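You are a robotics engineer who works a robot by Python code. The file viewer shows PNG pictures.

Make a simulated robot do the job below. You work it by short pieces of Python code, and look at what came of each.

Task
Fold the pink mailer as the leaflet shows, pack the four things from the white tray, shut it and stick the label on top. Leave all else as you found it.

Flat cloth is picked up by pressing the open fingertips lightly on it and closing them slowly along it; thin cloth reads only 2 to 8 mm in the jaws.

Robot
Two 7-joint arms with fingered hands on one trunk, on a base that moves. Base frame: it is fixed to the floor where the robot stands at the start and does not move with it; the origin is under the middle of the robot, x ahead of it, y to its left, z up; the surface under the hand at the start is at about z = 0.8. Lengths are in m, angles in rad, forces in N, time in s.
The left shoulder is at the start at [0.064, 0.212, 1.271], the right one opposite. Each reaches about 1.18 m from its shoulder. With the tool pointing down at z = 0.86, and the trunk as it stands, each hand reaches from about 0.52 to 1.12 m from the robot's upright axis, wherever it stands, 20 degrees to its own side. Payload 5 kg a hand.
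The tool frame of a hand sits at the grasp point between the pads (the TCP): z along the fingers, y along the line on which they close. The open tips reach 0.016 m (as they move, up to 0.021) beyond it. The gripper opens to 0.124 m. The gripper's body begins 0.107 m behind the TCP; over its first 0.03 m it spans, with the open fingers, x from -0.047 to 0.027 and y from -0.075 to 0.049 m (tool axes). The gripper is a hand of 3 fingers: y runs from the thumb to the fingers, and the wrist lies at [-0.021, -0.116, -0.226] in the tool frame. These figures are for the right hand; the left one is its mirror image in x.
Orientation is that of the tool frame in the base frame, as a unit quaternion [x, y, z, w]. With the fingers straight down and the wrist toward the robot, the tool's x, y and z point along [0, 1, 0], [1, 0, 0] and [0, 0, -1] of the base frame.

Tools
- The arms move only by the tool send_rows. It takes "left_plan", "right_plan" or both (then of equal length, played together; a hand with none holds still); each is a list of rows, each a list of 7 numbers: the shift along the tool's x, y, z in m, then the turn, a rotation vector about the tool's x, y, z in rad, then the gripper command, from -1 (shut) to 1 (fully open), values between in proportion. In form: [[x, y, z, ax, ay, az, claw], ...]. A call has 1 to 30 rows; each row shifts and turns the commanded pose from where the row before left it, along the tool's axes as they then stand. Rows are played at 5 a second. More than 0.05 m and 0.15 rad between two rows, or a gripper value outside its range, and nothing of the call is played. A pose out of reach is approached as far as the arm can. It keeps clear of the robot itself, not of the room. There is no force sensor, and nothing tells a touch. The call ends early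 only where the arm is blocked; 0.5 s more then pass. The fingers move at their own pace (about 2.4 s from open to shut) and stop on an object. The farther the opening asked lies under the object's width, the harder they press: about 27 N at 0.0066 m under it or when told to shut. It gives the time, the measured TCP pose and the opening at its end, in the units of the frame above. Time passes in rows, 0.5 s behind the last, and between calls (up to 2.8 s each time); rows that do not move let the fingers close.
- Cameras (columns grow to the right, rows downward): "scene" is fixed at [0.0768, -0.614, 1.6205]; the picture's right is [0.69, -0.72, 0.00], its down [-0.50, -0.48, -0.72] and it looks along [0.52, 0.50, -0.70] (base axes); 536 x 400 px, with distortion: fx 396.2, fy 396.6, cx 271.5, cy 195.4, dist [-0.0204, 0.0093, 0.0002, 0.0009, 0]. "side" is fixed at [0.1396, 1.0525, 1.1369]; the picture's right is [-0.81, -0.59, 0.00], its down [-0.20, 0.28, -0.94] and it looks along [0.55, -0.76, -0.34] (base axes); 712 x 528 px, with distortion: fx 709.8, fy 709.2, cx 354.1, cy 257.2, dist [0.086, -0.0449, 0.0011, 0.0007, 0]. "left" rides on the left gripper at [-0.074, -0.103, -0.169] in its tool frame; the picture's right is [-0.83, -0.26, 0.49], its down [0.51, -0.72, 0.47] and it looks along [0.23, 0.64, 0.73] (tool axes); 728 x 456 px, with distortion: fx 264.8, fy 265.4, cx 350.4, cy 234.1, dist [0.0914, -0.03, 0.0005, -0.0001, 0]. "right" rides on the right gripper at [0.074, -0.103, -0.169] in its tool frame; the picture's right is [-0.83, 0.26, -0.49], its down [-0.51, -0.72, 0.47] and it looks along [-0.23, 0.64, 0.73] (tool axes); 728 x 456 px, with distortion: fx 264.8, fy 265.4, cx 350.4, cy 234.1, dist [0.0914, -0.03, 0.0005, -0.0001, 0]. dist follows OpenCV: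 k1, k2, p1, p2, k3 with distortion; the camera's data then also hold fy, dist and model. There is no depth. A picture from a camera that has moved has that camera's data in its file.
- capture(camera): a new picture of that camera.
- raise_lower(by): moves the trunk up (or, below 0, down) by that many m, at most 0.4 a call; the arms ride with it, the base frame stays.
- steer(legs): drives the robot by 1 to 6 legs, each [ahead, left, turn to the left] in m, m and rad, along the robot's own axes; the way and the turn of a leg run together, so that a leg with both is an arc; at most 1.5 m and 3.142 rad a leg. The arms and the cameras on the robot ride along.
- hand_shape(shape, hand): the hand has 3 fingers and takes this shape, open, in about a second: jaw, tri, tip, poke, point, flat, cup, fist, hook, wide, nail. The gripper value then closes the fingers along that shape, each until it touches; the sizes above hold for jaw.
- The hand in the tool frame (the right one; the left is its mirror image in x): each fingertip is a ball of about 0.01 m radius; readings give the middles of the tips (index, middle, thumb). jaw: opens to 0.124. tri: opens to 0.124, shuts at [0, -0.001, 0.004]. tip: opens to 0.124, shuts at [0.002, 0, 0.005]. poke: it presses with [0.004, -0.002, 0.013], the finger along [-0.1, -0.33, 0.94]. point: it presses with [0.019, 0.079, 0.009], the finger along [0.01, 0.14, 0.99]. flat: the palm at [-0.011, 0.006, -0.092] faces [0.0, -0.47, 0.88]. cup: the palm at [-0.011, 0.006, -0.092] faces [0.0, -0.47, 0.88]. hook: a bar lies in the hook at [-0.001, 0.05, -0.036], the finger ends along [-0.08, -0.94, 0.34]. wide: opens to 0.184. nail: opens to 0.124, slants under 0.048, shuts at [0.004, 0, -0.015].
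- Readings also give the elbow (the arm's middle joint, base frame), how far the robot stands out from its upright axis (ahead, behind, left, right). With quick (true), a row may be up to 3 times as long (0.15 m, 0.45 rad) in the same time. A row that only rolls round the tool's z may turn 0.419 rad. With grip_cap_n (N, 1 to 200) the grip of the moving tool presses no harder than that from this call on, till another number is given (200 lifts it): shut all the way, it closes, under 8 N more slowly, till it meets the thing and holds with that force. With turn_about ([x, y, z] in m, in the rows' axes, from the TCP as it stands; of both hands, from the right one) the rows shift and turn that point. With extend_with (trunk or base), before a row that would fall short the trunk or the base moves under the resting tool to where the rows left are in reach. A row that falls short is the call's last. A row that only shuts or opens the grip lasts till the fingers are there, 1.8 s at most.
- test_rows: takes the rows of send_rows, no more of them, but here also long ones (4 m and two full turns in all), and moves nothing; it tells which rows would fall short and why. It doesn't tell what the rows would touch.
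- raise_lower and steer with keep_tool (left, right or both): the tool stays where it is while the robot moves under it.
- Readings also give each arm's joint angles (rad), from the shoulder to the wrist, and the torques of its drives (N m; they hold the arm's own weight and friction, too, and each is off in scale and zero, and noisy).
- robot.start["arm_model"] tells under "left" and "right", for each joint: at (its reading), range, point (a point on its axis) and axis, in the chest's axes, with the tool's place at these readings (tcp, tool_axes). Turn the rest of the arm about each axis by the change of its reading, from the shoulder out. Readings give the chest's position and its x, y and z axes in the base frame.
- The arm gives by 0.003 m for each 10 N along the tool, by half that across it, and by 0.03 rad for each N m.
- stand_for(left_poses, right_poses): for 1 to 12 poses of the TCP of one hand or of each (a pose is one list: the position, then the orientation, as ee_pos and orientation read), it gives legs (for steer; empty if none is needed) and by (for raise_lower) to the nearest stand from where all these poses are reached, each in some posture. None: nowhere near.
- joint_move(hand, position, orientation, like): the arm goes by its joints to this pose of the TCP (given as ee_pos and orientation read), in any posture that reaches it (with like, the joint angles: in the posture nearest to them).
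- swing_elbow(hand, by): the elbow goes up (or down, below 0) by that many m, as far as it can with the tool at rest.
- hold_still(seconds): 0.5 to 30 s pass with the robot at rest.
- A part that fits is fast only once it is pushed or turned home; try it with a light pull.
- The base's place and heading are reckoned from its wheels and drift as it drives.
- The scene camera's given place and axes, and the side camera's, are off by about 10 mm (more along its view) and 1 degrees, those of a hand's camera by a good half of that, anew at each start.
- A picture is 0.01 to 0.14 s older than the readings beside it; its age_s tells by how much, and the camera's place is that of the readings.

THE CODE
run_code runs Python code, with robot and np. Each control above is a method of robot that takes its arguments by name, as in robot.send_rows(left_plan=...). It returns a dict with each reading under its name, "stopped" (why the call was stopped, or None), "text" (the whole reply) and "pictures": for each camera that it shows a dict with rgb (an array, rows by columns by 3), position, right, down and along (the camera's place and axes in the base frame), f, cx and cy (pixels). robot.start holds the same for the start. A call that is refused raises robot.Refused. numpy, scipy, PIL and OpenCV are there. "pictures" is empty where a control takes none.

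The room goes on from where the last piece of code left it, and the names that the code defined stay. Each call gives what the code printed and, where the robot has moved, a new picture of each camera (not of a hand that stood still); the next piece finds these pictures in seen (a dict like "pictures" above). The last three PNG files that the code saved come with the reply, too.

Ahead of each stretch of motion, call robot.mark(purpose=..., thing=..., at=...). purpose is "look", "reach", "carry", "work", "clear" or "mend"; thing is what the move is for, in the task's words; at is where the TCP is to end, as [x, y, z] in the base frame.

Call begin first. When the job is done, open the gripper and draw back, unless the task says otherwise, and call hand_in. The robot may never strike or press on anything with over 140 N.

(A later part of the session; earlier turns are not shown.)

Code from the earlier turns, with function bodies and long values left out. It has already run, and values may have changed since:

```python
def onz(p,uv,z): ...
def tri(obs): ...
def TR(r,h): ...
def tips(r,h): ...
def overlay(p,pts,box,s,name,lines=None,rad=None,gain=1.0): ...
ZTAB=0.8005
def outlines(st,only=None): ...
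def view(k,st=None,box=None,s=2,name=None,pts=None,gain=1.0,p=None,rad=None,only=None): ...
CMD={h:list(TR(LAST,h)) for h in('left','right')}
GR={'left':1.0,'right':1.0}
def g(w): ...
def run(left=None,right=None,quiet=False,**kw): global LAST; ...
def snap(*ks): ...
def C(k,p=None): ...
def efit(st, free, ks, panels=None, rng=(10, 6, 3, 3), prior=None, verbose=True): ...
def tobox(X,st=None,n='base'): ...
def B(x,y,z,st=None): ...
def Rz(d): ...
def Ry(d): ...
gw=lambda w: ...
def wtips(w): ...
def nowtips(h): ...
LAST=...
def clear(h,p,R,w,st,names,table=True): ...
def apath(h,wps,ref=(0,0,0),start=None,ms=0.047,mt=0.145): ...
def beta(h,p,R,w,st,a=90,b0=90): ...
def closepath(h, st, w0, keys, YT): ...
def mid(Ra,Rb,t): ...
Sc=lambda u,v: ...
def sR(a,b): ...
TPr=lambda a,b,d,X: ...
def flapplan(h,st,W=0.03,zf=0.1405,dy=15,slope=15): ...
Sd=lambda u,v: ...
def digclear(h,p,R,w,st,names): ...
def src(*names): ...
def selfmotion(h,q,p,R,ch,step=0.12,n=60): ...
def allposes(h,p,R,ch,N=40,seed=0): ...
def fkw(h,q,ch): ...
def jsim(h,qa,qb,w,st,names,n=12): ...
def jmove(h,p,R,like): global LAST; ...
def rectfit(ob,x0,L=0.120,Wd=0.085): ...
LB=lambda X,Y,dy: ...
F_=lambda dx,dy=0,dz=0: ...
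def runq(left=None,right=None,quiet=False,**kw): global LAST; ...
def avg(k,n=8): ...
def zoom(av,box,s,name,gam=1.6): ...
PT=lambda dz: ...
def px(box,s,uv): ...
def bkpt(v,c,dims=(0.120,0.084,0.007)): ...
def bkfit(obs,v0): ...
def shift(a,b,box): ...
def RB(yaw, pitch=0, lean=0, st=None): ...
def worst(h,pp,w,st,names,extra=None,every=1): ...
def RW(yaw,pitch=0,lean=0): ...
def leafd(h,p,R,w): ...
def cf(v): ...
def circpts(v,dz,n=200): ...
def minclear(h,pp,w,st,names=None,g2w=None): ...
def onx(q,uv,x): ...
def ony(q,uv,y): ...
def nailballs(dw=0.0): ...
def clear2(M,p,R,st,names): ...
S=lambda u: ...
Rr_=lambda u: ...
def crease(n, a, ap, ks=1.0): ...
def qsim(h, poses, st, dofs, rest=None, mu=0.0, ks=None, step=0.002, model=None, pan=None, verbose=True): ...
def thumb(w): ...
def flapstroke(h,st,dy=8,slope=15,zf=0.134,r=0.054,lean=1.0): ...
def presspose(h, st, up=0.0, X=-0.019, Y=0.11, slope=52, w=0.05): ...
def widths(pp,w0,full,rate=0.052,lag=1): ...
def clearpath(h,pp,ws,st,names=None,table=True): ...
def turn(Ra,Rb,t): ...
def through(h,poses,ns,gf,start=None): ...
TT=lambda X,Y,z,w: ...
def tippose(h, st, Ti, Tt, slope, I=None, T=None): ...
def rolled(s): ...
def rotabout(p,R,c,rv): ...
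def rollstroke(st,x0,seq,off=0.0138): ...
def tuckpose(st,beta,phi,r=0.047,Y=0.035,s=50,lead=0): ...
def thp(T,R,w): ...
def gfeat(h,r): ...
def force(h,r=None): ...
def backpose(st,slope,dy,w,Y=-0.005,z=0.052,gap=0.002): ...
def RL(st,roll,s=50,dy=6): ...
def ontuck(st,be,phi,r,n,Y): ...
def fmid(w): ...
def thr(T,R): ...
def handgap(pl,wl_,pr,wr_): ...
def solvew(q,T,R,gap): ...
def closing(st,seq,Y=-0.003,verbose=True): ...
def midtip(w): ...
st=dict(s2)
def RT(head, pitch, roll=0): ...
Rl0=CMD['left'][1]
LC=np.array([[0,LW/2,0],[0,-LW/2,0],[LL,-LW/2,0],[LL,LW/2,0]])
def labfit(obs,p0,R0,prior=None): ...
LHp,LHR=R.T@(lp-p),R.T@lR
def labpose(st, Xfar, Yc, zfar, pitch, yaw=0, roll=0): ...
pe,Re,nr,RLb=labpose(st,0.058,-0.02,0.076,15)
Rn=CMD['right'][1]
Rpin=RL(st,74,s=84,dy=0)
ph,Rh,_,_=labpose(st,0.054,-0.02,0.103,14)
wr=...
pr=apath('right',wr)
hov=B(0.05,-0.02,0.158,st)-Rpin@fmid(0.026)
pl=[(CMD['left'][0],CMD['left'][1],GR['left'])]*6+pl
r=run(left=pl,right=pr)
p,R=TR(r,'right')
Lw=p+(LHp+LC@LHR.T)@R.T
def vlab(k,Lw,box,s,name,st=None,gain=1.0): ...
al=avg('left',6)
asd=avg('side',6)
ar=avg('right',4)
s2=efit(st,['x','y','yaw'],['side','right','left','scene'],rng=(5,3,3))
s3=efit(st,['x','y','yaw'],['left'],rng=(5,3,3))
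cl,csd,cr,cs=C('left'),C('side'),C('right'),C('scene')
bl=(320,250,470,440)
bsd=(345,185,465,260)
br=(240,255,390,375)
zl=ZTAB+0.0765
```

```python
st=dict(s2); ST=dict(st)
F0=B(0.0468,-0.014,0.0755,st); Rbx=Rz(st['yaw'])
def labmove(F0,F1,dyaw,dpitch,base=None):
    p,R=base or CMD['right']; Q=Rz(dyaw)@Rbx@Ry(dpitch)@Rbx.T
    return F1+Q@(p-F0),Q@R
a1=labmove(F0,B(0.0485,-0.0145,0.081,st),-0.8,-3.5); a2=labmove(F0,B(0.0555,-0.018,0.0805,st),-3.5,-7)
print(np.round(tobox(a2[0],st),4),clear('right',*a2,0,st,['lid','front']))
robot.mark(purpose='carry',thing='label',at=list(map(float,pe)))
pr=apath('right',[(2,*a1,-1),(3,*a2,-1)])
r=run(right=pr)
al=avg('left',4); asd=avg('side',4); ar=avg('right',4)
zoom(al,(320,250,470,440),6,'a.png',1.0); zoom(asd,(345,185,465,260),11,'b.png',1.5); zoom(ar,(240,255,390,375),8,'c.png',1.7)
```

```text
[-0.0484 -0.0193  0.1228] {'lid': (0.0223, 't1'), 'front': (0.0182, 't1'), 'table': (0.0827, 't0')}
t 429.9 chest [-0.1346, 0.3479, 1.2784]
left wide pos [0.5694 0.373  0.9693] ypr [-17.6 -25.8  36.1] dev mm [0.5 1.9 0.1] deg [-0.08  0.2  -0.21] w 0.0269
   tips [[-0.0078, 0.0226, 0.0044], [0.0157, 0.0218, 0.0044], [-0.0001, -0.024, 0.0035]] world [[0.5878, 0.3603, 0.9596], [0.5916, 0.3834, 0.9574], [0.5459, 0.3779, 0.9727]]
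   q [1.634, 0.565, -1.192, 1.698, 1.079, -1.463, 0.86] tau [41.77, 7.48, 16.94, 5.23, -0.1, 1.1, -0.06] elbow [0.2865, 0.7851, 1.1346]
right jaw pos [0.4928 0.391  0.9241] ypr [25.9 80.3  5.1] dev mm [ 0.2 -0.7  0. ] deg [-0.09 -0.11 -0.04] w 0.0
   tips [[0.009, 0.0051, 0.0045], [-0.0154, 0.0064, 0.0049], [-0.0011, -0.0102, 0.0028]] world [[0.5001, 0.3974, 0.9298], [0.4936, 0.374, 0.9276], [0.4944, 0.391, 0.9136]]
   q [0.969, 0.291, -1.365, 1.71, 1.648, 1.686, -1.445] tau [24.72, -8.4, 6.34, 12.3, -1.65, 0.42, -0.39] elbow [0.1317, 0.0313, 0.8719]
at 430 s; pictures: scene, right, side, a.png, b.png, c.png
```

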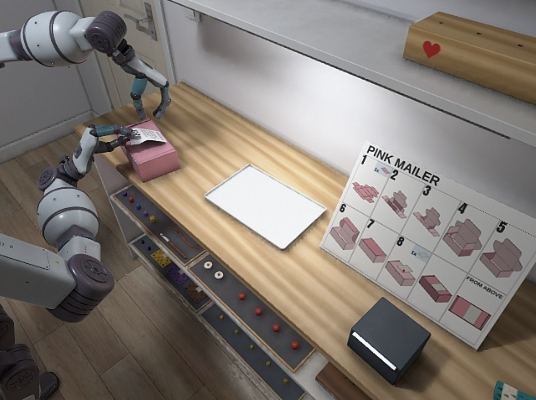

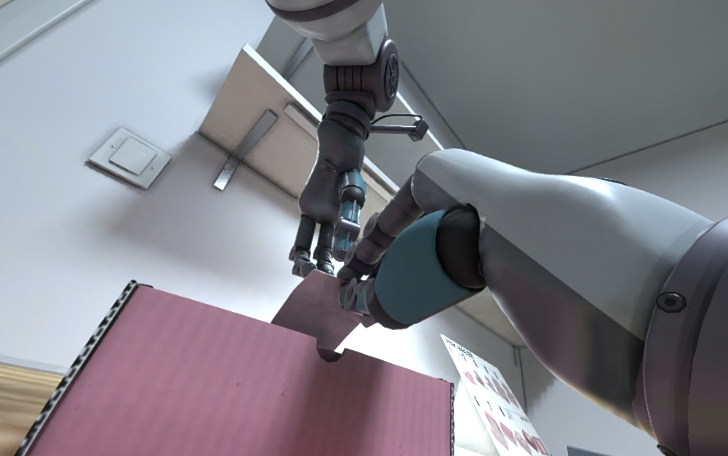

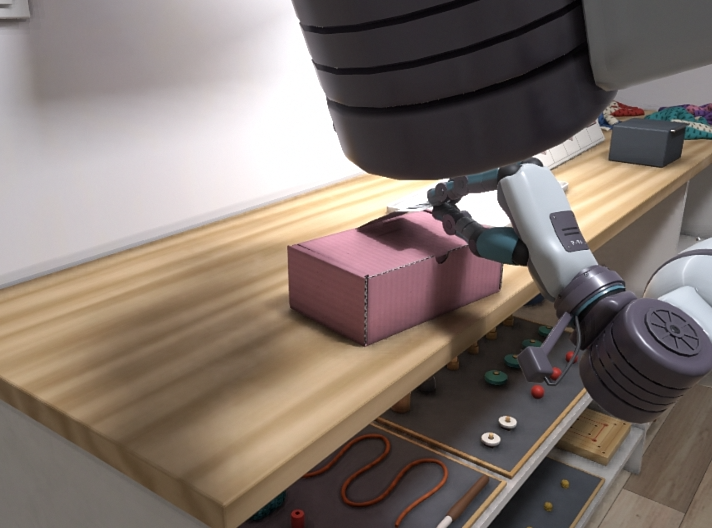

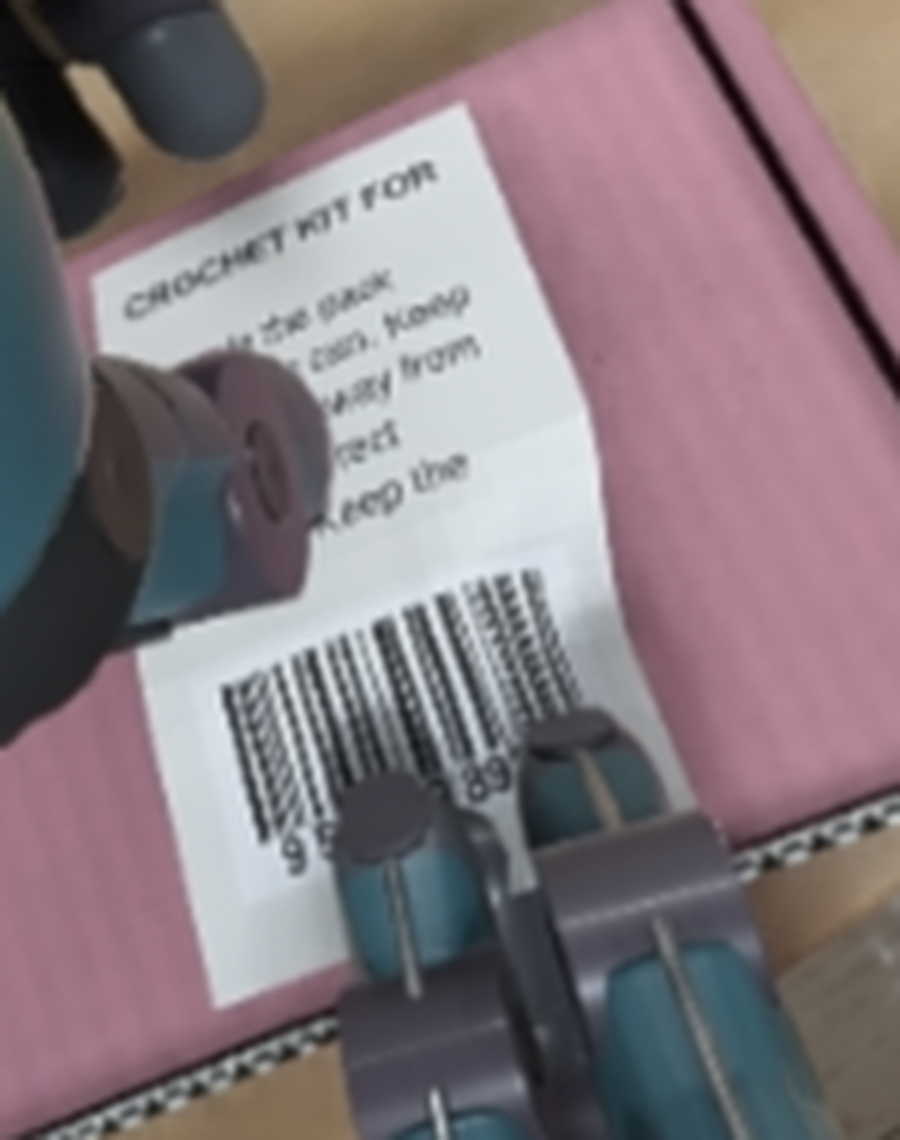

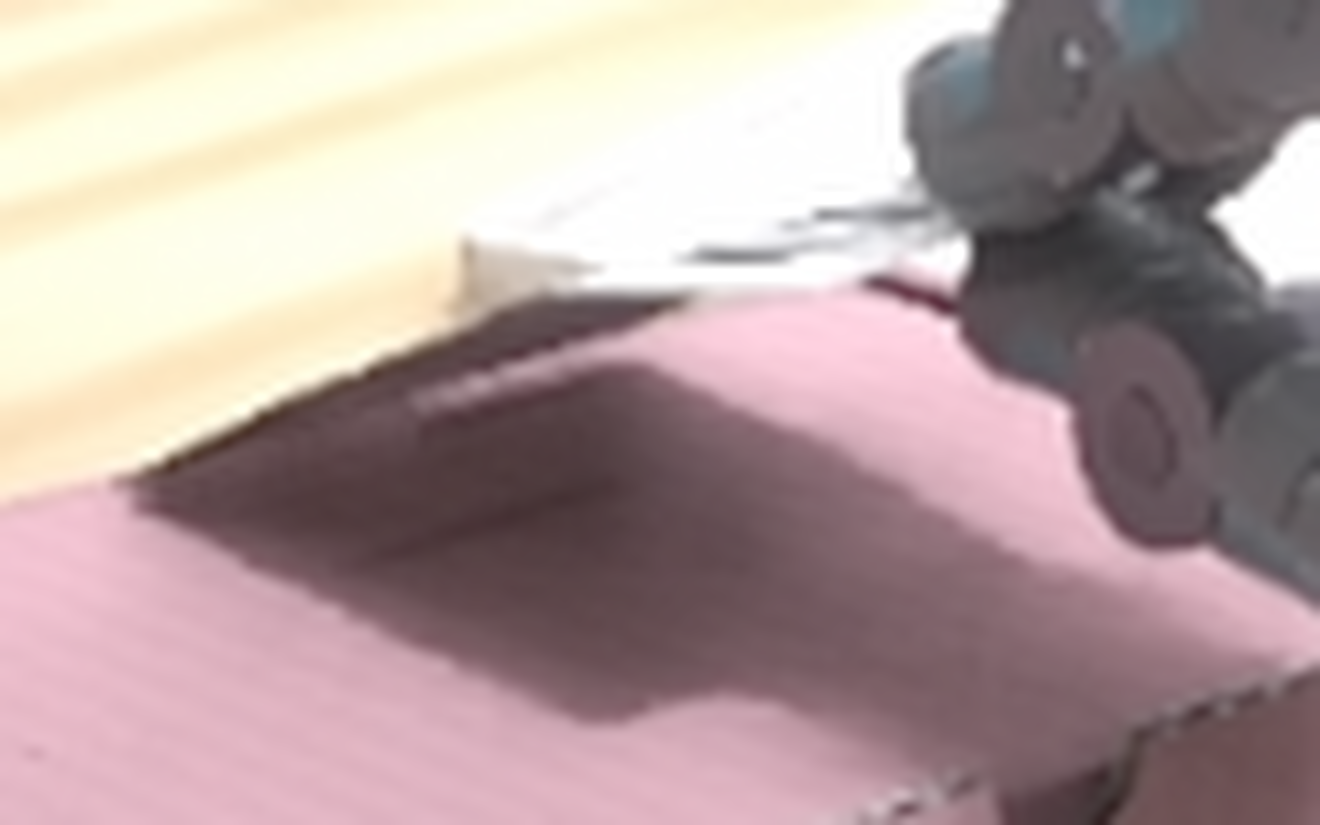

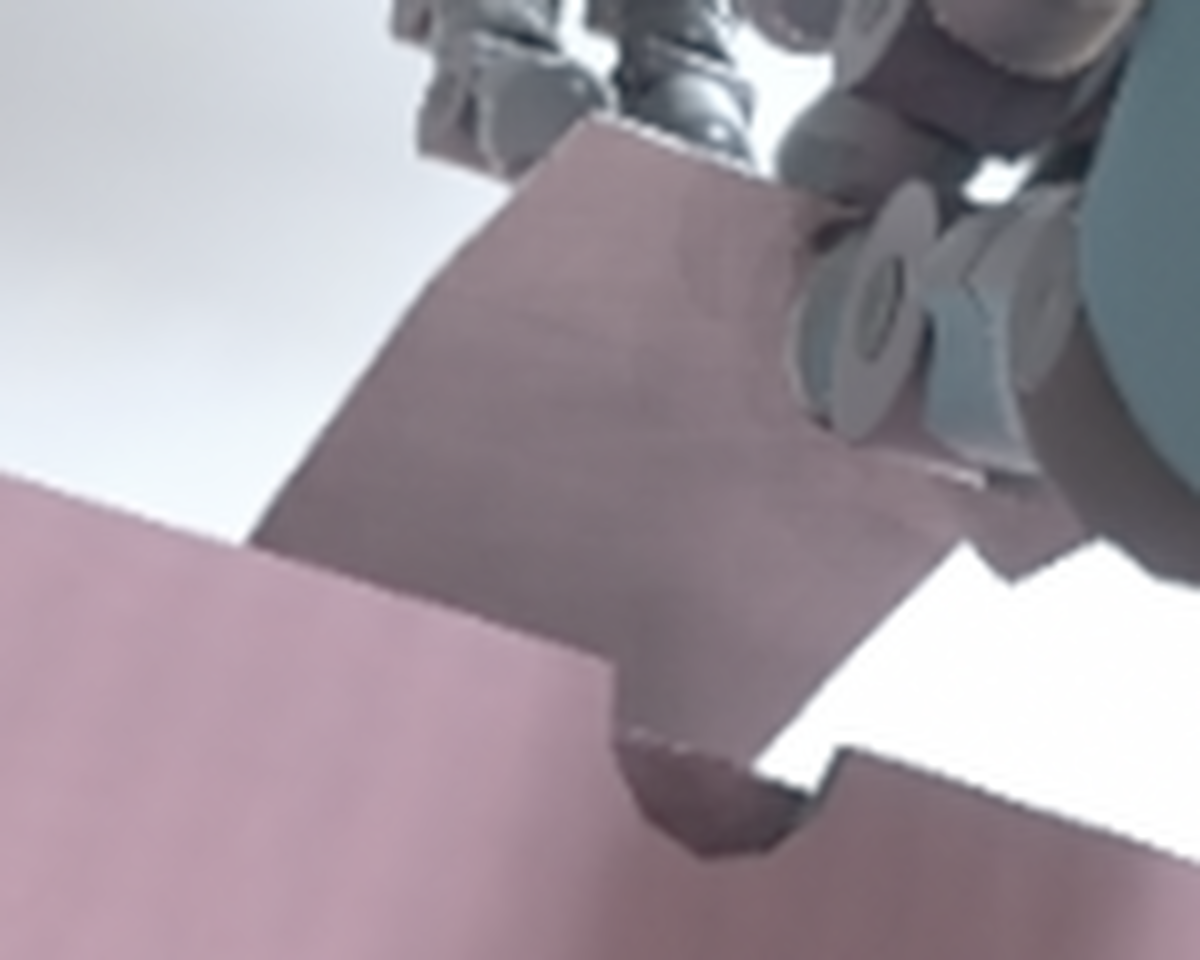

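```python
cl,csd,cr=C('left'),C('side'),C('right')
for nm,ob in (('FL',[(cl,px(bl,6,(92,275))),(csd,px(bsd,11,(110,487)))]),('NL',[(cr,px(br,8,(595,113))),(cl,px(bl,6,(215,1010)))])):
    X,e=tri(ob); print(nm,np.round(tobox(X,st),4),np.round(e,1))
for nm,u in (('FR',(466,100)),('FL',(92,275))): print(nm,np.round(tobox(onz(cl,px(bl,6,u),ZTAB+0.081)[0],st),4))
p,R=CMD['right']; N0=p+R@[0,0,0.004]
a3=labmove(N0,N0+Rbx@[-0.0012,-0.001,-0.0165],0,5)
print(np.round(tobox(a3[0],st),4),clear('right',*a3,0,st,['lid','front']))
Rpin=RL(st,74,s=86,dy=0); wP=0.026
def Lfing(X,Y,z,R,w): return B(X,Y,z,st)-R@fmid(w)
hv=Lfing(0.044,-0.0195,0.108,Rpin,wP); pn=Lfing(0.044,-0.0195,0.0865,Rpin,wP)
print(np.round(tobox(pn+(wtips(wP)*[-1,1,1])@Rpin.T,st),4),handgap([(pn,Rpin,0)],[wP],[(a3[0],a3[1],0)],0.0))
robot.mark(purpose='carry',thing='label',at=list(map(float,a3[0])))
r=run(right=apath('right',[(5,*a3,-1)]),left=apath('left',[(5,hv,Rpin,gw(wP))]))
al=avg('left',4); asd=avg('side',4); snap('right','scene')
zoom(al,(240,200,560,456),4,'a.png',1.0); zoom(asd,(335,175,485,270),9,'b.png',1.5)
```

```text
FL [0.0556 0.0186 0.0737] [1.1 1. ]
NL [-0.0487  0.0204  0.1198] [0.4 0.4]
FR [ 0.0524 -0.0587  0.0802]
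FL [0.0531 0.0156 0.0802]
[-0.0495 -0.0203  0.1067] {'lid': (0.0097, 't2'), 'front': (0.0056, 't2'), 'table': (0.0725, 't0')}
[[ 0.0434 -0.0316  0.0872]
 [ 0.0446 -0.0074  0.0843]
 [ 0.0005 -0.0225  0.1009]] [0.02]
t 431.4 chest [-0.1346, 0.348, 1.2784]
left wide pos [0.561  0.3728 0.9198] ypr [-18.1 -25.8  38.3] dev mm [-0.9  0.1  0.7] deg [ 0.13 -0.    0.06] w 0.0269
   tips [[-0.0078, 0.0226, 0.0044], [0.0157, 0.0218, 0.0044], [-0.0001, -0.024, 0.0035]] world [[0.5794, 0.3604, 0.9098], [0.5834, 0.3835, 0.9085], [0.5375, 0.3778, 0.9231]]
   q [1.581, 0.564, -1.225, 1.703, 1.005, -1.433, 0.862] tau [40.84, 8.35, 17.14, 5.15, -0.26, 1.06, -0.06] elbow [0.2786, 0.7835, 1.1118]
right jaw pos [0.4914 0.3917 0.9071] ypr [25.4 76.2  8.5] dev mm [ 0.2  0.7 -0.8] deg [0.06 0.13 0.  ] w 0.0
   tips [[0.009, 0.0051, 0.0045], [-0.0154, 0.0064, 0.0049], [-0.0011, -0.0102, 0.0028]] world [[0.4992, 0.398, 0.9123], [0.4925, 0.3746, 0.9101], [0.492, 0.3919, 0.8965]]
   q [0.942, 0.288, -1.342, 1.731, 1.712, 1.669, -1.468] tau [25.46, -6.71, 5.47, 13.71, -1.9, 0.64, -0.2] elbow [0.1233, 0.0318, 0.8674]
at 431 s; pictures: scene, right, left, side, a.png, b.png
```

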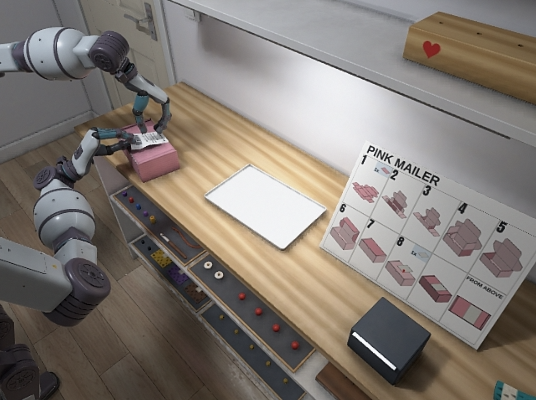

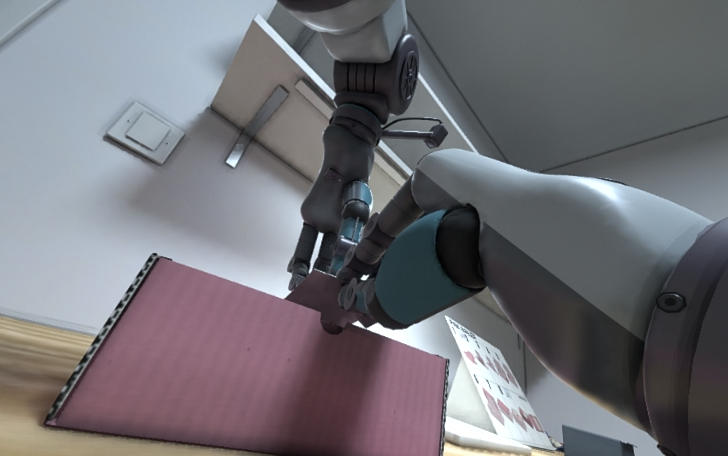

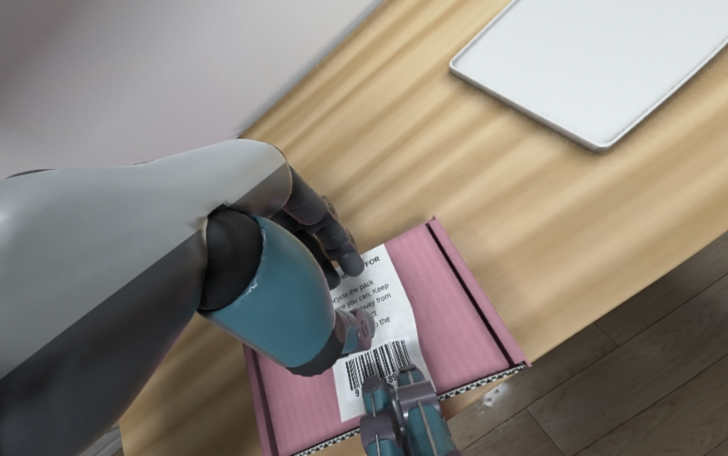

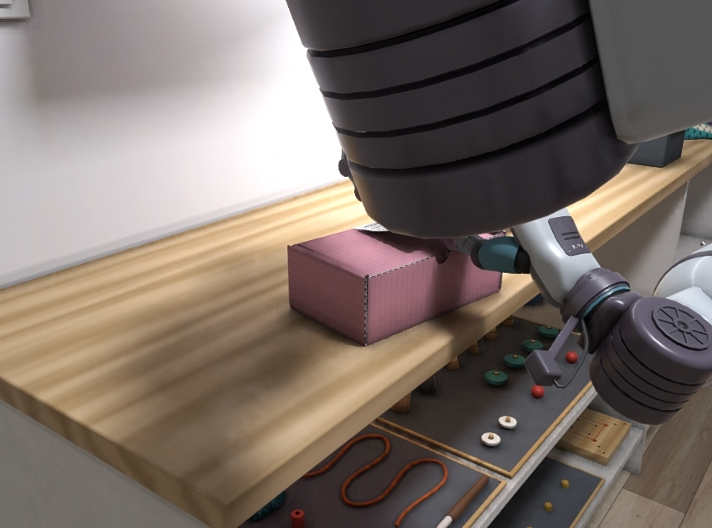

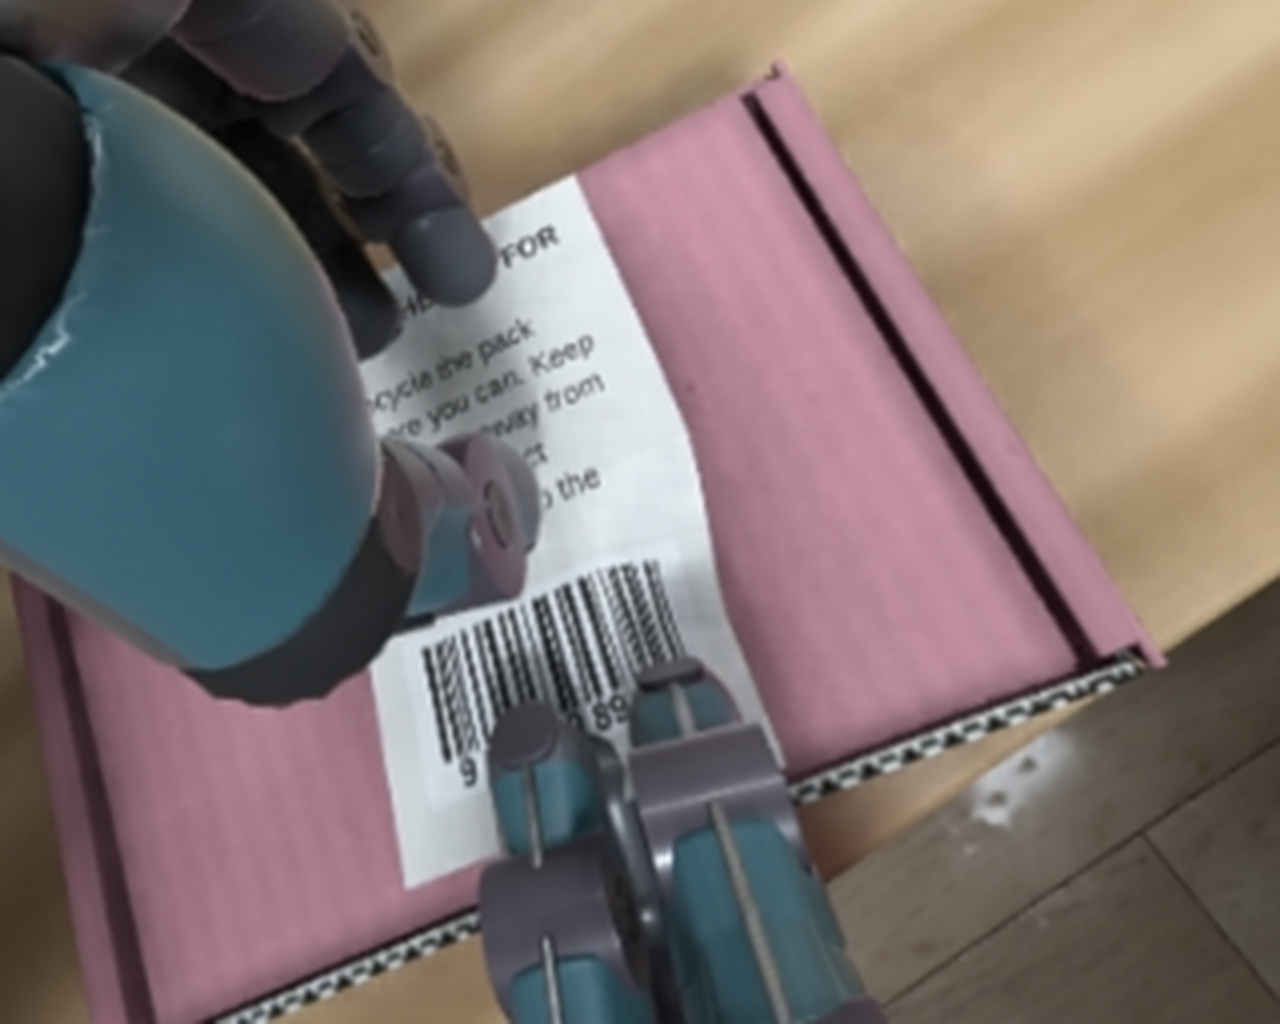

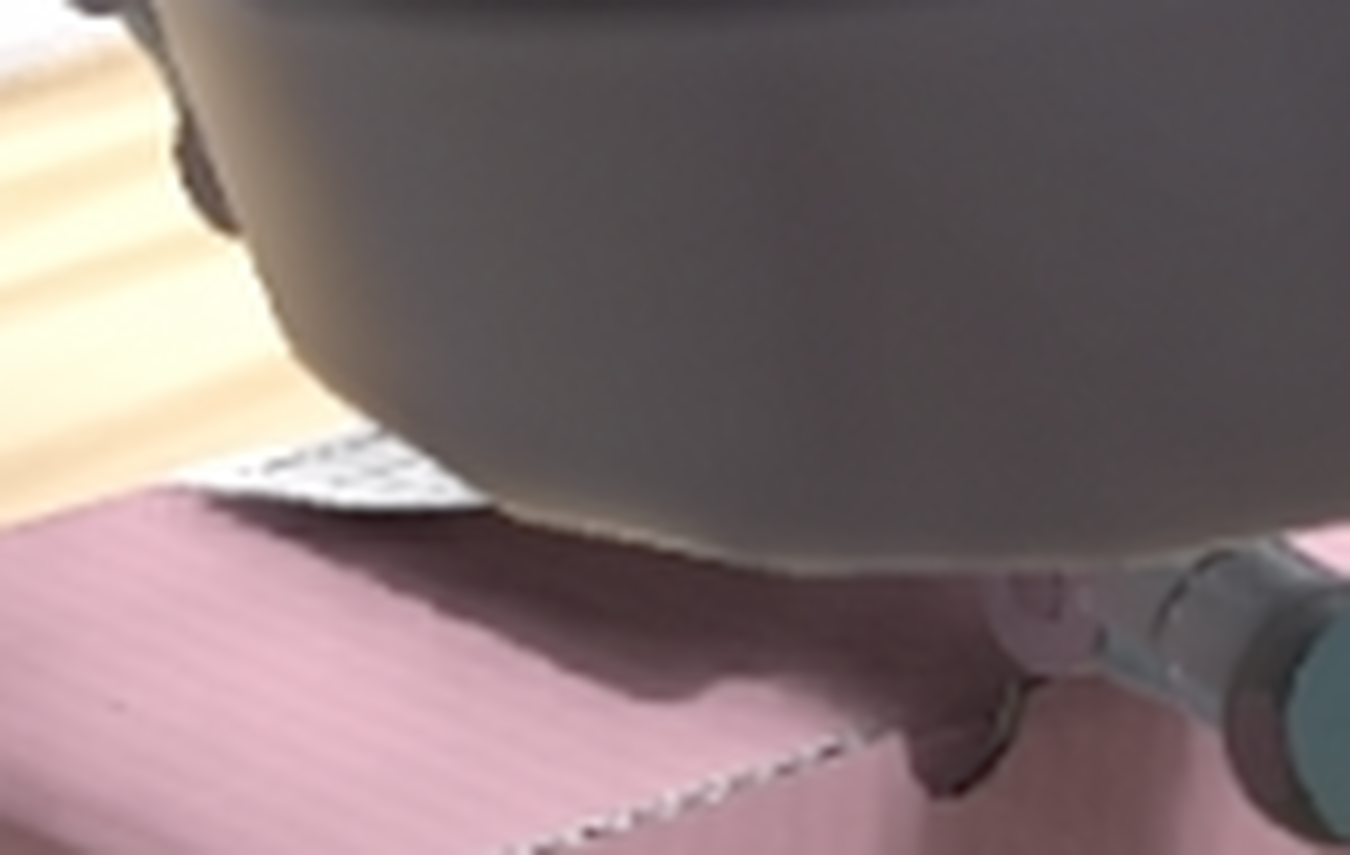

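```python
pn=Lfing(0.0425,-0.0205,0.083,Rpin,wP)+[0.0007,0,0]
robot.mark(purpose='work',thing='label: press its far end on the lid',at=list(map(float,pn)))
p,R=CMD['right']
r=run(right=apath('right',[(2,p+Rbx@[-0.0028,0,0],R,-1)]),left=apath('left',[(2,hv*0.7+pn*0.3,Rpin,gw(wP)),(4,pn,Rpin,gw(wP))]))
print('L',force('left')[0],'R',force('right')[0]); print(np.round(tobox(tips(r,'left'),st),4))
al=avg('left',4); asd=avg('side',2); snap('right','scene')
zoom(al,(240,170,560,456),4,'a.png',1.0); view('scene',None,box=(100,100,190,190),s=10,name='b.png')
```

```text
t 433.1 chest [-0.1347, 0.3478, 1.2778]
left wide pos [0.5617 0.3723 0.8958] ypr [-17.7 -25.4  38.2] dev mm [0.8 0.2 1.7] deg [-0.06 -0.32  0.11] w 0.0277
   tips [[-0.0081, 0.0211, 0.0038], [0.0152, 0.0209, 0.0044], [-0.0001, -0.024, 0.0035]] world [[0.5788, 0.3599, 0.887], [0.5832, 0.3827, 0.8849], [0.5382, 0.3773, 0.8989]]
   q [1.564, 0.565, -1.25, 1.695, 0.983, -1.395, 0.867] tau [37.89, 8.81, 14.12, 5.03, 0.31, 0.12, -0.08] elbow [0.2745, 0.7851, 1.1033]
right jaw pos [0.4887 0.3927 0.9081] ypr [25.4 76.1  8.6] dev mm [0.2 1.1 0.2] deg [ 0.11  0.18 -0.05] w 0.0
   tips [[0.009, 0.0051, 0.0045], [-0.0154, 0.0064, 0.0049], [-0.0011, -0.0102, 0.0028]] world [[0.4965, 0.399, 0.9133], [0.4898, 0.3756, 0.9111], [0.4893, 0.3929, 0.8975]]
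   q [0.941, 0.288, -1.344, 1.735, 1.709, 1.67, -1.471] tau [25.21, -9.3, 6.63, 13.68, -1.73, 0.34, -0.51] elbow [0.123, 0.0308, 0.8666]
L [-2.07  1.43 -5.14  0.08  0.    0.12] R [ 0.54  0.21  1.53  0.03  0.18 -0.07]
[[ 0.0428 -0.0311  0.0857]
 [ 0.042  -0.0079  0.0837]
 [-0.0007 -0.0232  0.0977]]
at 433 s; pictures: scene, left, side, a.png, b.png
```

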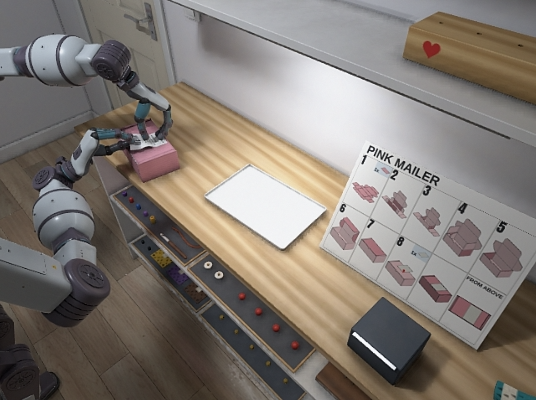

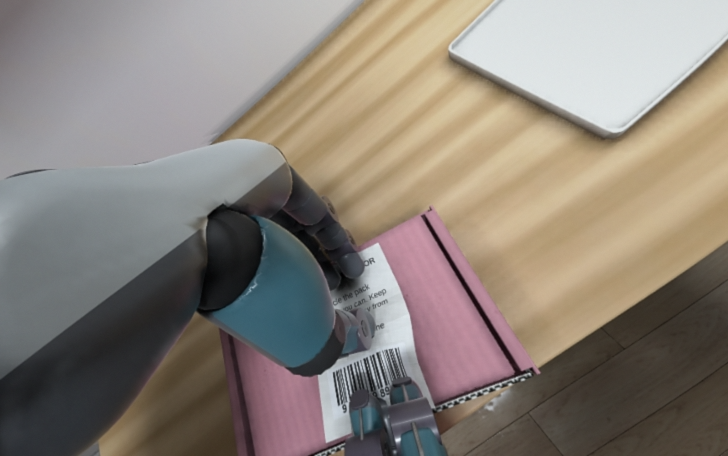

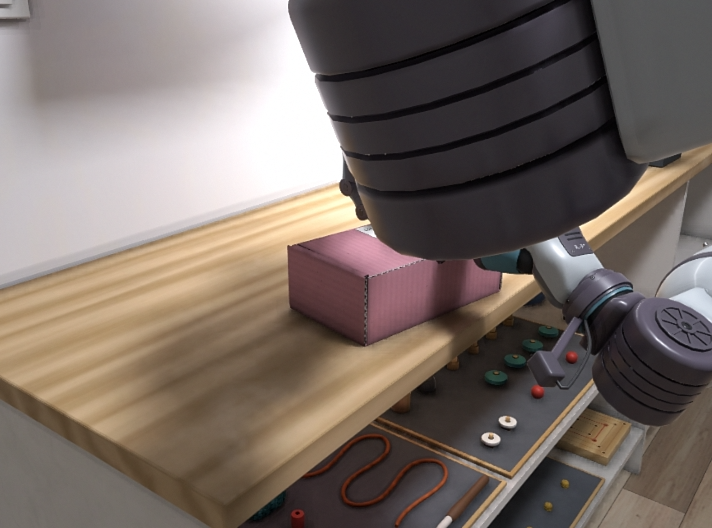

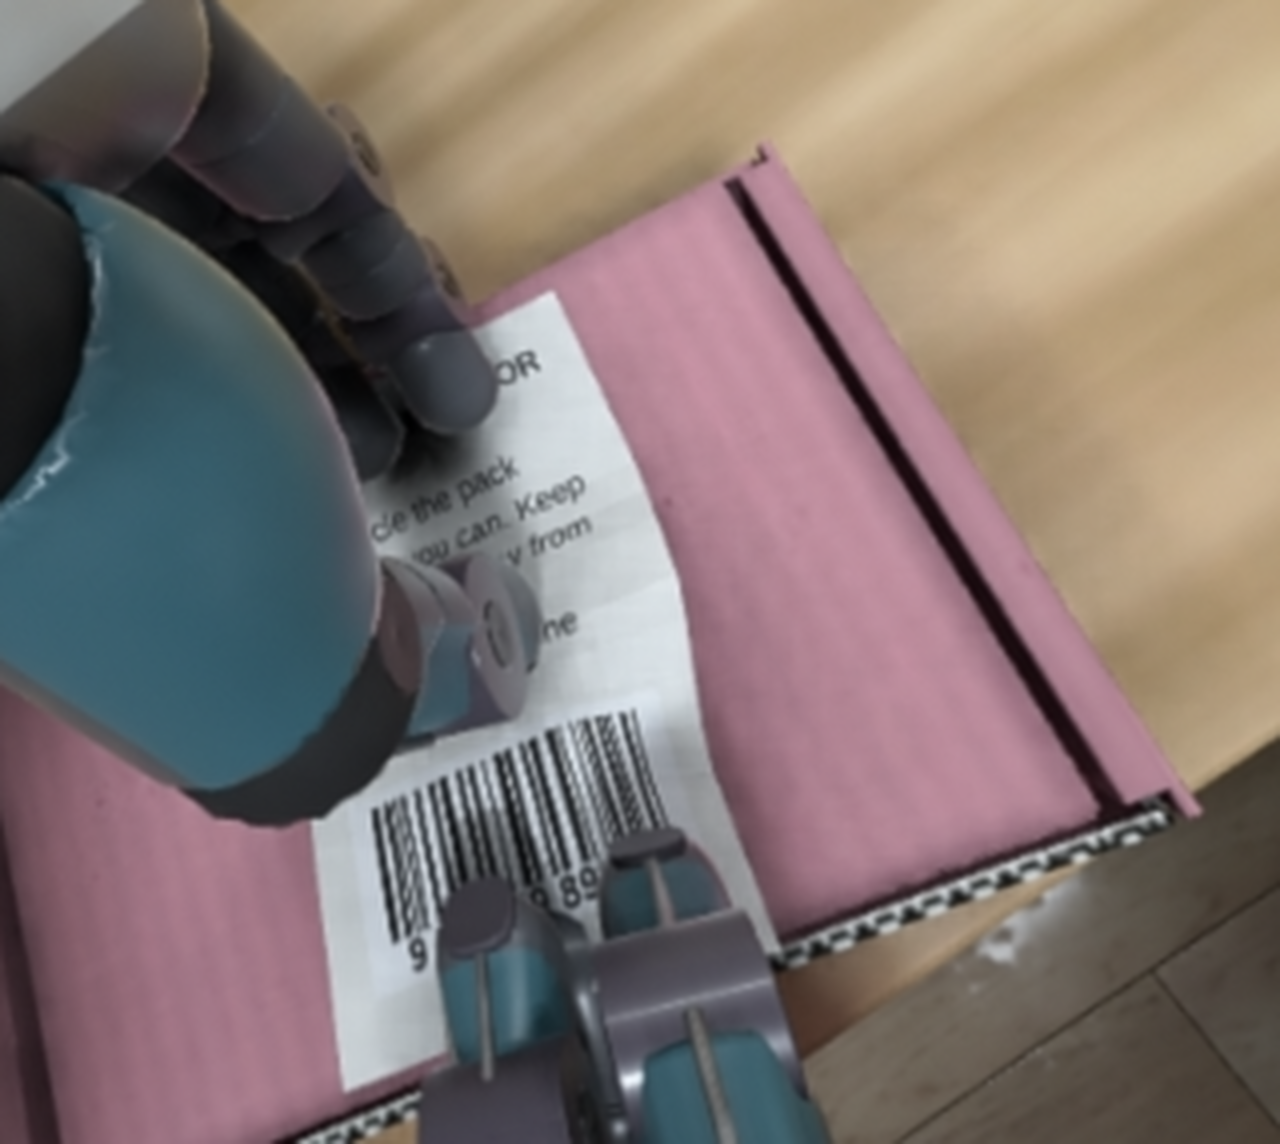

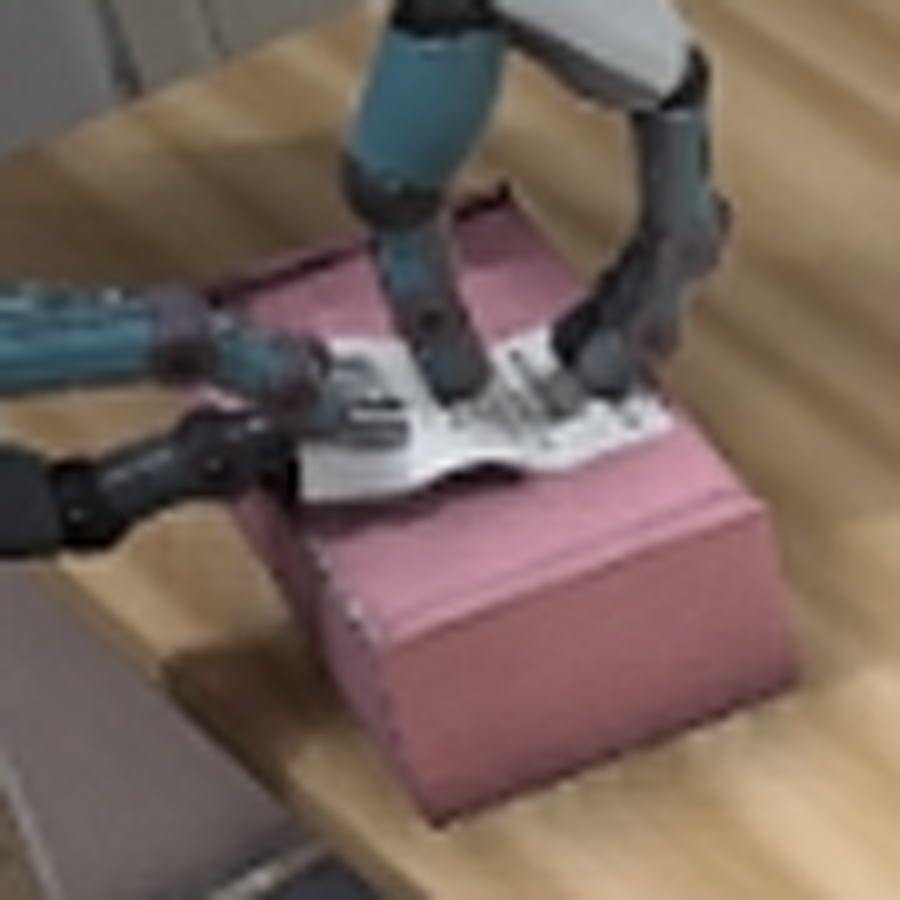

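```python
p,R=CMD['right']; Tn=p+R@thumb(0.0)
def thw(T,w): return T-R@thumb(w)
wr=[(3,thw(Tn+Rbx@[-0.001,0,0.0],0.014),R,g(0.014)),(3,thw(Tn+Rbx@[-0.022,0,0.0],0.028),R,g(0.028)),(3,thw(Tn+Rbx@[-0.065,-0.005,0.003],0.04),R,g(0.04))]
pr=apath('right',wr); print(clearpath('right',pr,[(q[2]+1)*0.062 for q in pr],st,['lid','front']))
print([handgap([(pn,Rpin,0)],[wP],[q],(q[2]+1)*0.062)[0] for q in pr])
robot.mark(purpose='clear',thing='label',at=list(map(float,pr[-1][0])))
r=run(right=pr)
print('L',force('left')[0],'R',force('right')[0])
al=avg('left',4); snap('right','scene','side')
zoom(al,(240,170,560,456),4,'a.png',1.0); view('scene',None,box=(100,100,190,190),s=10,name='b.png')
```

```text
['front/t2 7', 'front/t2 7', 'front/t2 8', 'front/t2 9', 'front/t2 10', 'front/t2 13', 'front/t2 23', 'front/t2 38', 'front/t2 48']
[np.float64(0.021), np.float64(0.02), np.float64(0.02), np.float64(0.022), np.float64(0.029), np.float64(0.038), np.float64(0.051), np.float64(0.068), np.float64(0.079)]
t 436.1 chest [-0.1352, 0.3477, 1.2784]
left wide pos [0.5617 0.3713 0.8982] ypr [-17.8 -25.3  38.3] dev mm [ 0.8 -0.8  4.1] deg [ 0.   -0.4   0.01] w 0.0267
   tips [[-0.0076, 0.0224, 0.0047], [0.0168, 0.0227, 0.0047], [-0.0001, -0.024, 0.0035]] world [[0.5799, 0.3591, 0.8882], [0.5851, 0.3828, 0.8865], [0.5382, 0.3763, 0.9013]]
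   q [1.562, 0.565, -1.251, 1.695, 0.981, -1.393, 0.867] tau [36.75, 8.97, 13.69, 4.12, 0.05, 0.17, -0.07] elbow [0.272, 0.7849, 1.1057]
right jaw pos [0.4278 0.399  0.9293] ypr [25.2 76.3  8.3] dev mm [ 0.6  1.6 -0.5] deg [-0.04 -0.02 -0.17] w 0.0432
   tips [[0.009, 0.0291, 0.0048], [-0.0162, 0.0297, 0.0046], [-0.0002, -0.0341, 0.0026]] world [[0.4398, 0.4006, 0.9577], [0.4321, 0.3767, 0.9548], [0.4246, 0.4047, 0.8957]]
   q [0.885, 0.298, -1.37, 1.862, 1.637, 1.712, -1.576] tau [21.01, -8.77, 4.98, 12.46, -1.75, 0.26, -0.41] elbow [0.0983, 0.0265, 0.8506]
L [-0.61  1.3  -7.18  0.08  0.02  0.13] R [-0.15 -0.18 -0.02 -0.01 -0.05 -0.04]
at 436 s; pictures: scene, right, side, a.png, b.png
```

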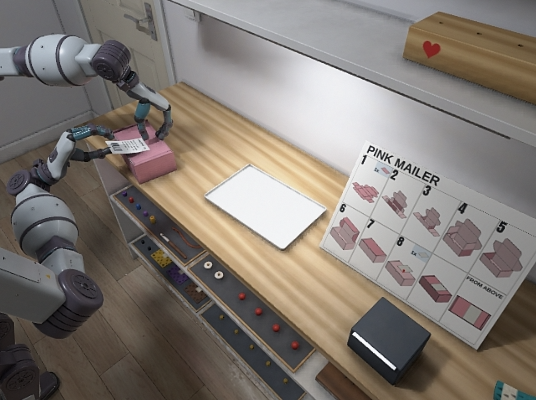

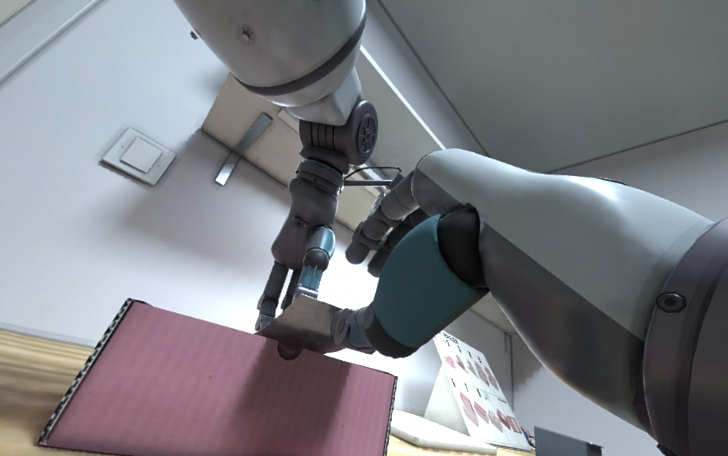

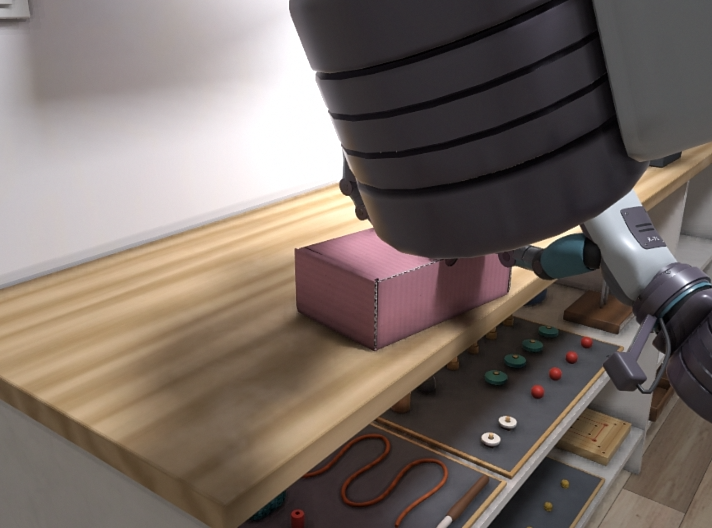

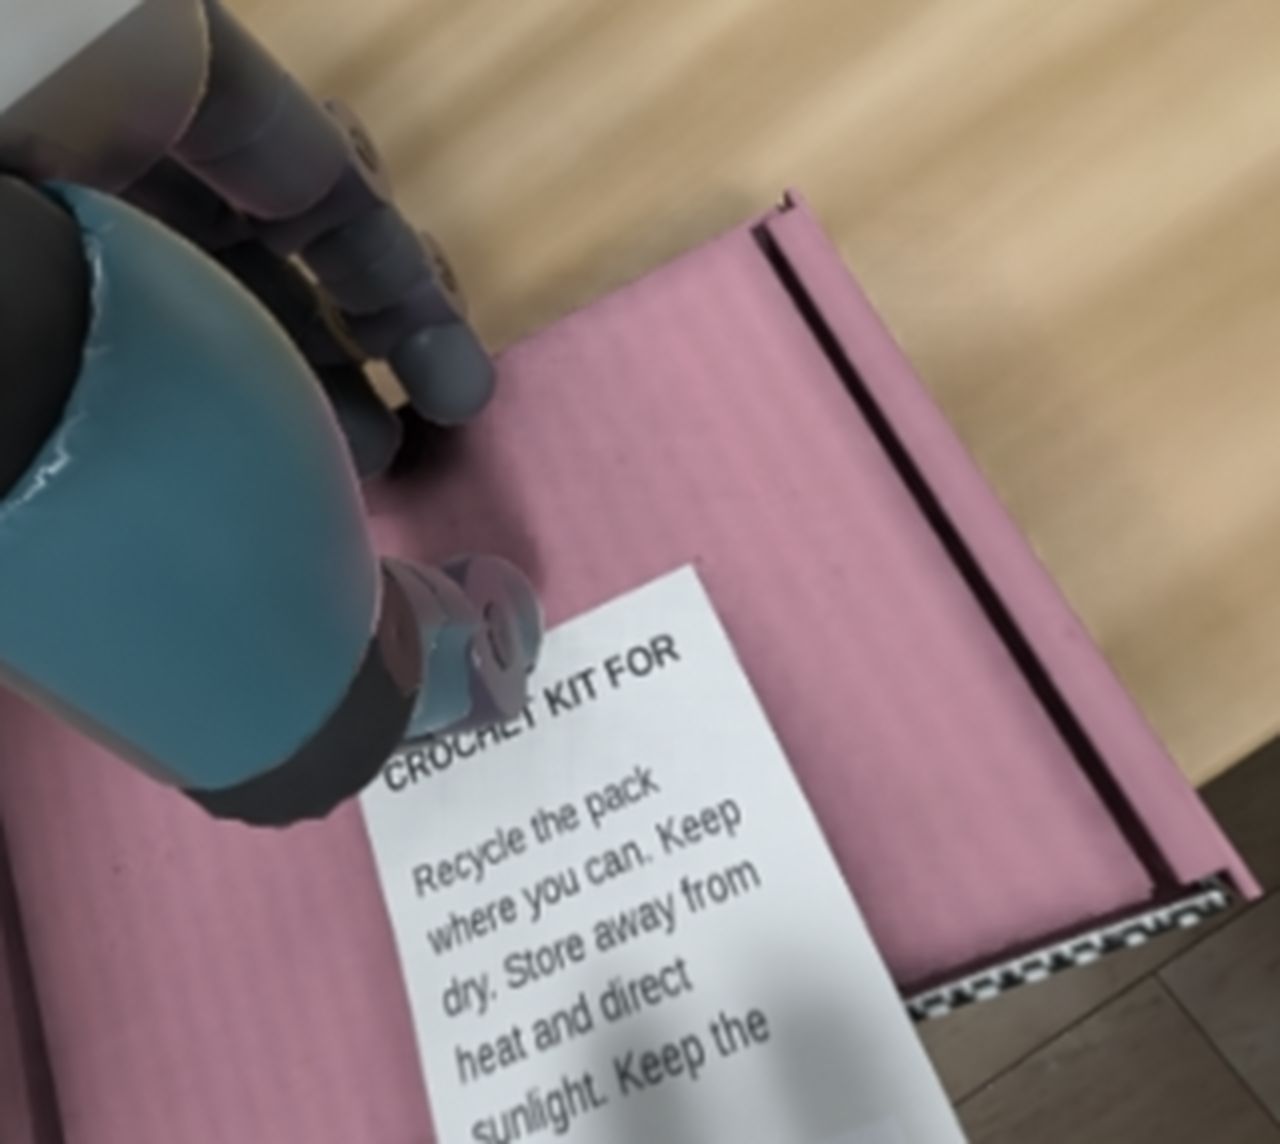

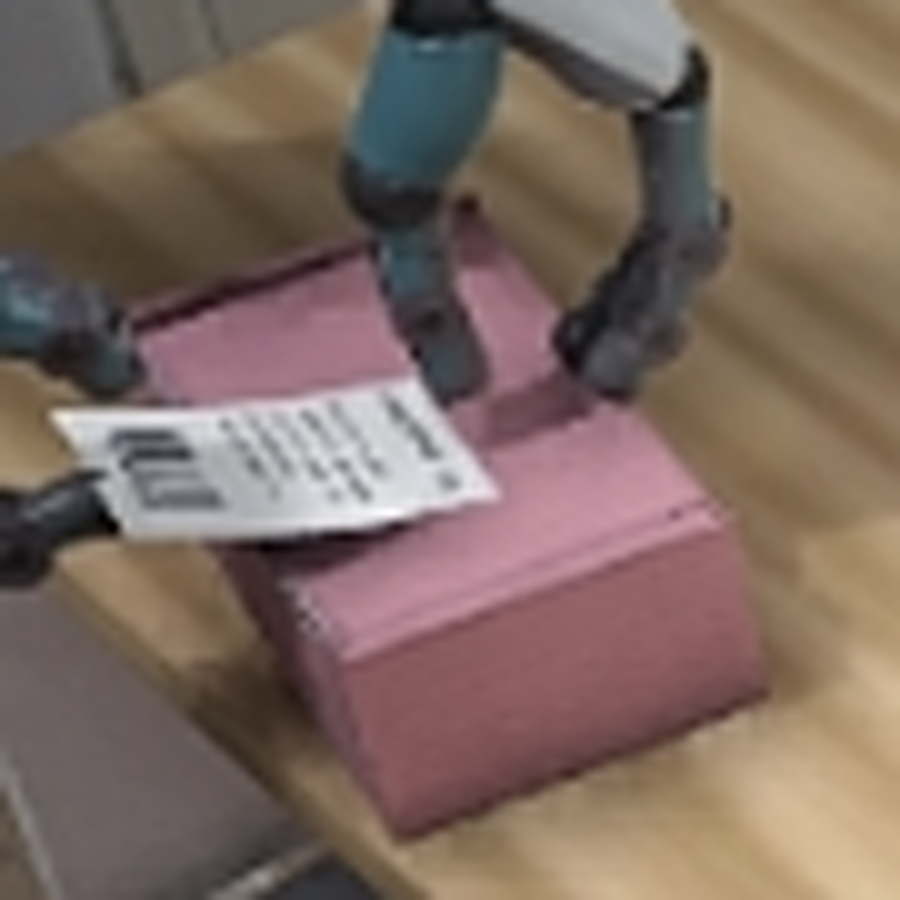

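```python
ar=avg('right',8); asn=avg('scene',8)
zoom(ar,(245,275,405,375),8,'a.png',1.8); zoom(asn,(85,115,165,175),14,'b.png',1.2)
s2=efit({**st,'x':st['x']-0.012,'y':st['y']+0.002},['x','y','yaw'],['side','right','left','scene'],rng=(6,3,3))
print(LAST['text'][:900])
```

```text
{'x': 0.5321, 'y': 0.4009, 'yaw': -12.0847} n 674 med 1.07 {'si:base': 33, 'si:front': 34, 'si:back': 17, 'si:lid': 17, 'si:sideL': 3, 'si:spineL': 3, 'si:innerL': 1, 'si:sideR': 7, 'ri:base': 1, 'ri:front': 23, 'ri:back': 18, 'ri:lid': 36, 'ri:sideL': 7, 'ri:innerL': 14, 'ri:dustR': 7, 'ri:sideR': 29, 'ri:spineR': 37, 'ri:innerR': 19, 'le:front': 8, 'le:back': 13, 'le:lid': 12, 'le:sideL': 17, 'le:spineL': 14, 'le:innerL': 1, 'le:sideR': 19, 'le:spineR': 20, 'sc:base': 17, 'sc:front': 29, 'sc:back': 34, 'sc:lid': 45, 'sc:tuck': 23, 'sc:ebL': 3, 'sc:efL': 12, 'sc:dustL': 10, 'sc:sideL': 26, 'sc:spineL': 30, 'sc:innerL': 19, 'sc:ebR': 3, 'sc:dustR': 1, 'sc:sideR': 7, 'sc:spineR': 1, 'sc:innerR': 4}
time: 436.1
left_ee_pos: [0.5617, 0.3713, 0.8982]
left_orientation: [0.771, 0.621, -0.111, -0.085]
left_grip_width: 0.0267
left_shape: wide
left_fingertips: [[-0.0076, 0.0224, 0.0047], [0.0168, 0.0227, 0.0047], [-0.0001, -0.024, 0.0035]]
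left_joint angles: [1.562, 0.565, -1.251, 1.695, 0.981, -1.393, 0.867]
left_joint torques: [36.75, 8.97, 13.69, 4.12, 0.05, 0.17, -0.07]
left_elbow: [0.272, 0.7849, 1.1057]
right_ee_pos: [0.4278, 0.399, 0.9293]
right_orientation: [0.653, 0.424, 0.413, 0.473]
right_grip_width: 0.0432
right_shape: jaw
right_fingertips: [[0.009, 0.0291, 0.0048], [-0.0162, 0.0297, 0.0046], [-0.0002, -0.0341, 0.0026]]
right_joint angles: [0.885, 0.298, -1.37, 1.862, 1.637, 1.712, -1.576]
right_joint torques: [21.01, -8.77, 4.98, 12.46, -1.75, 0.26, -0.41]
right_elbow: [0.0983, 0.0265, 0.8506]
right joints allow a turn about the tool's z of: [3.84, -1.92]
trunk travel left (do
at 436 s; pictures: a.png, b.png
```

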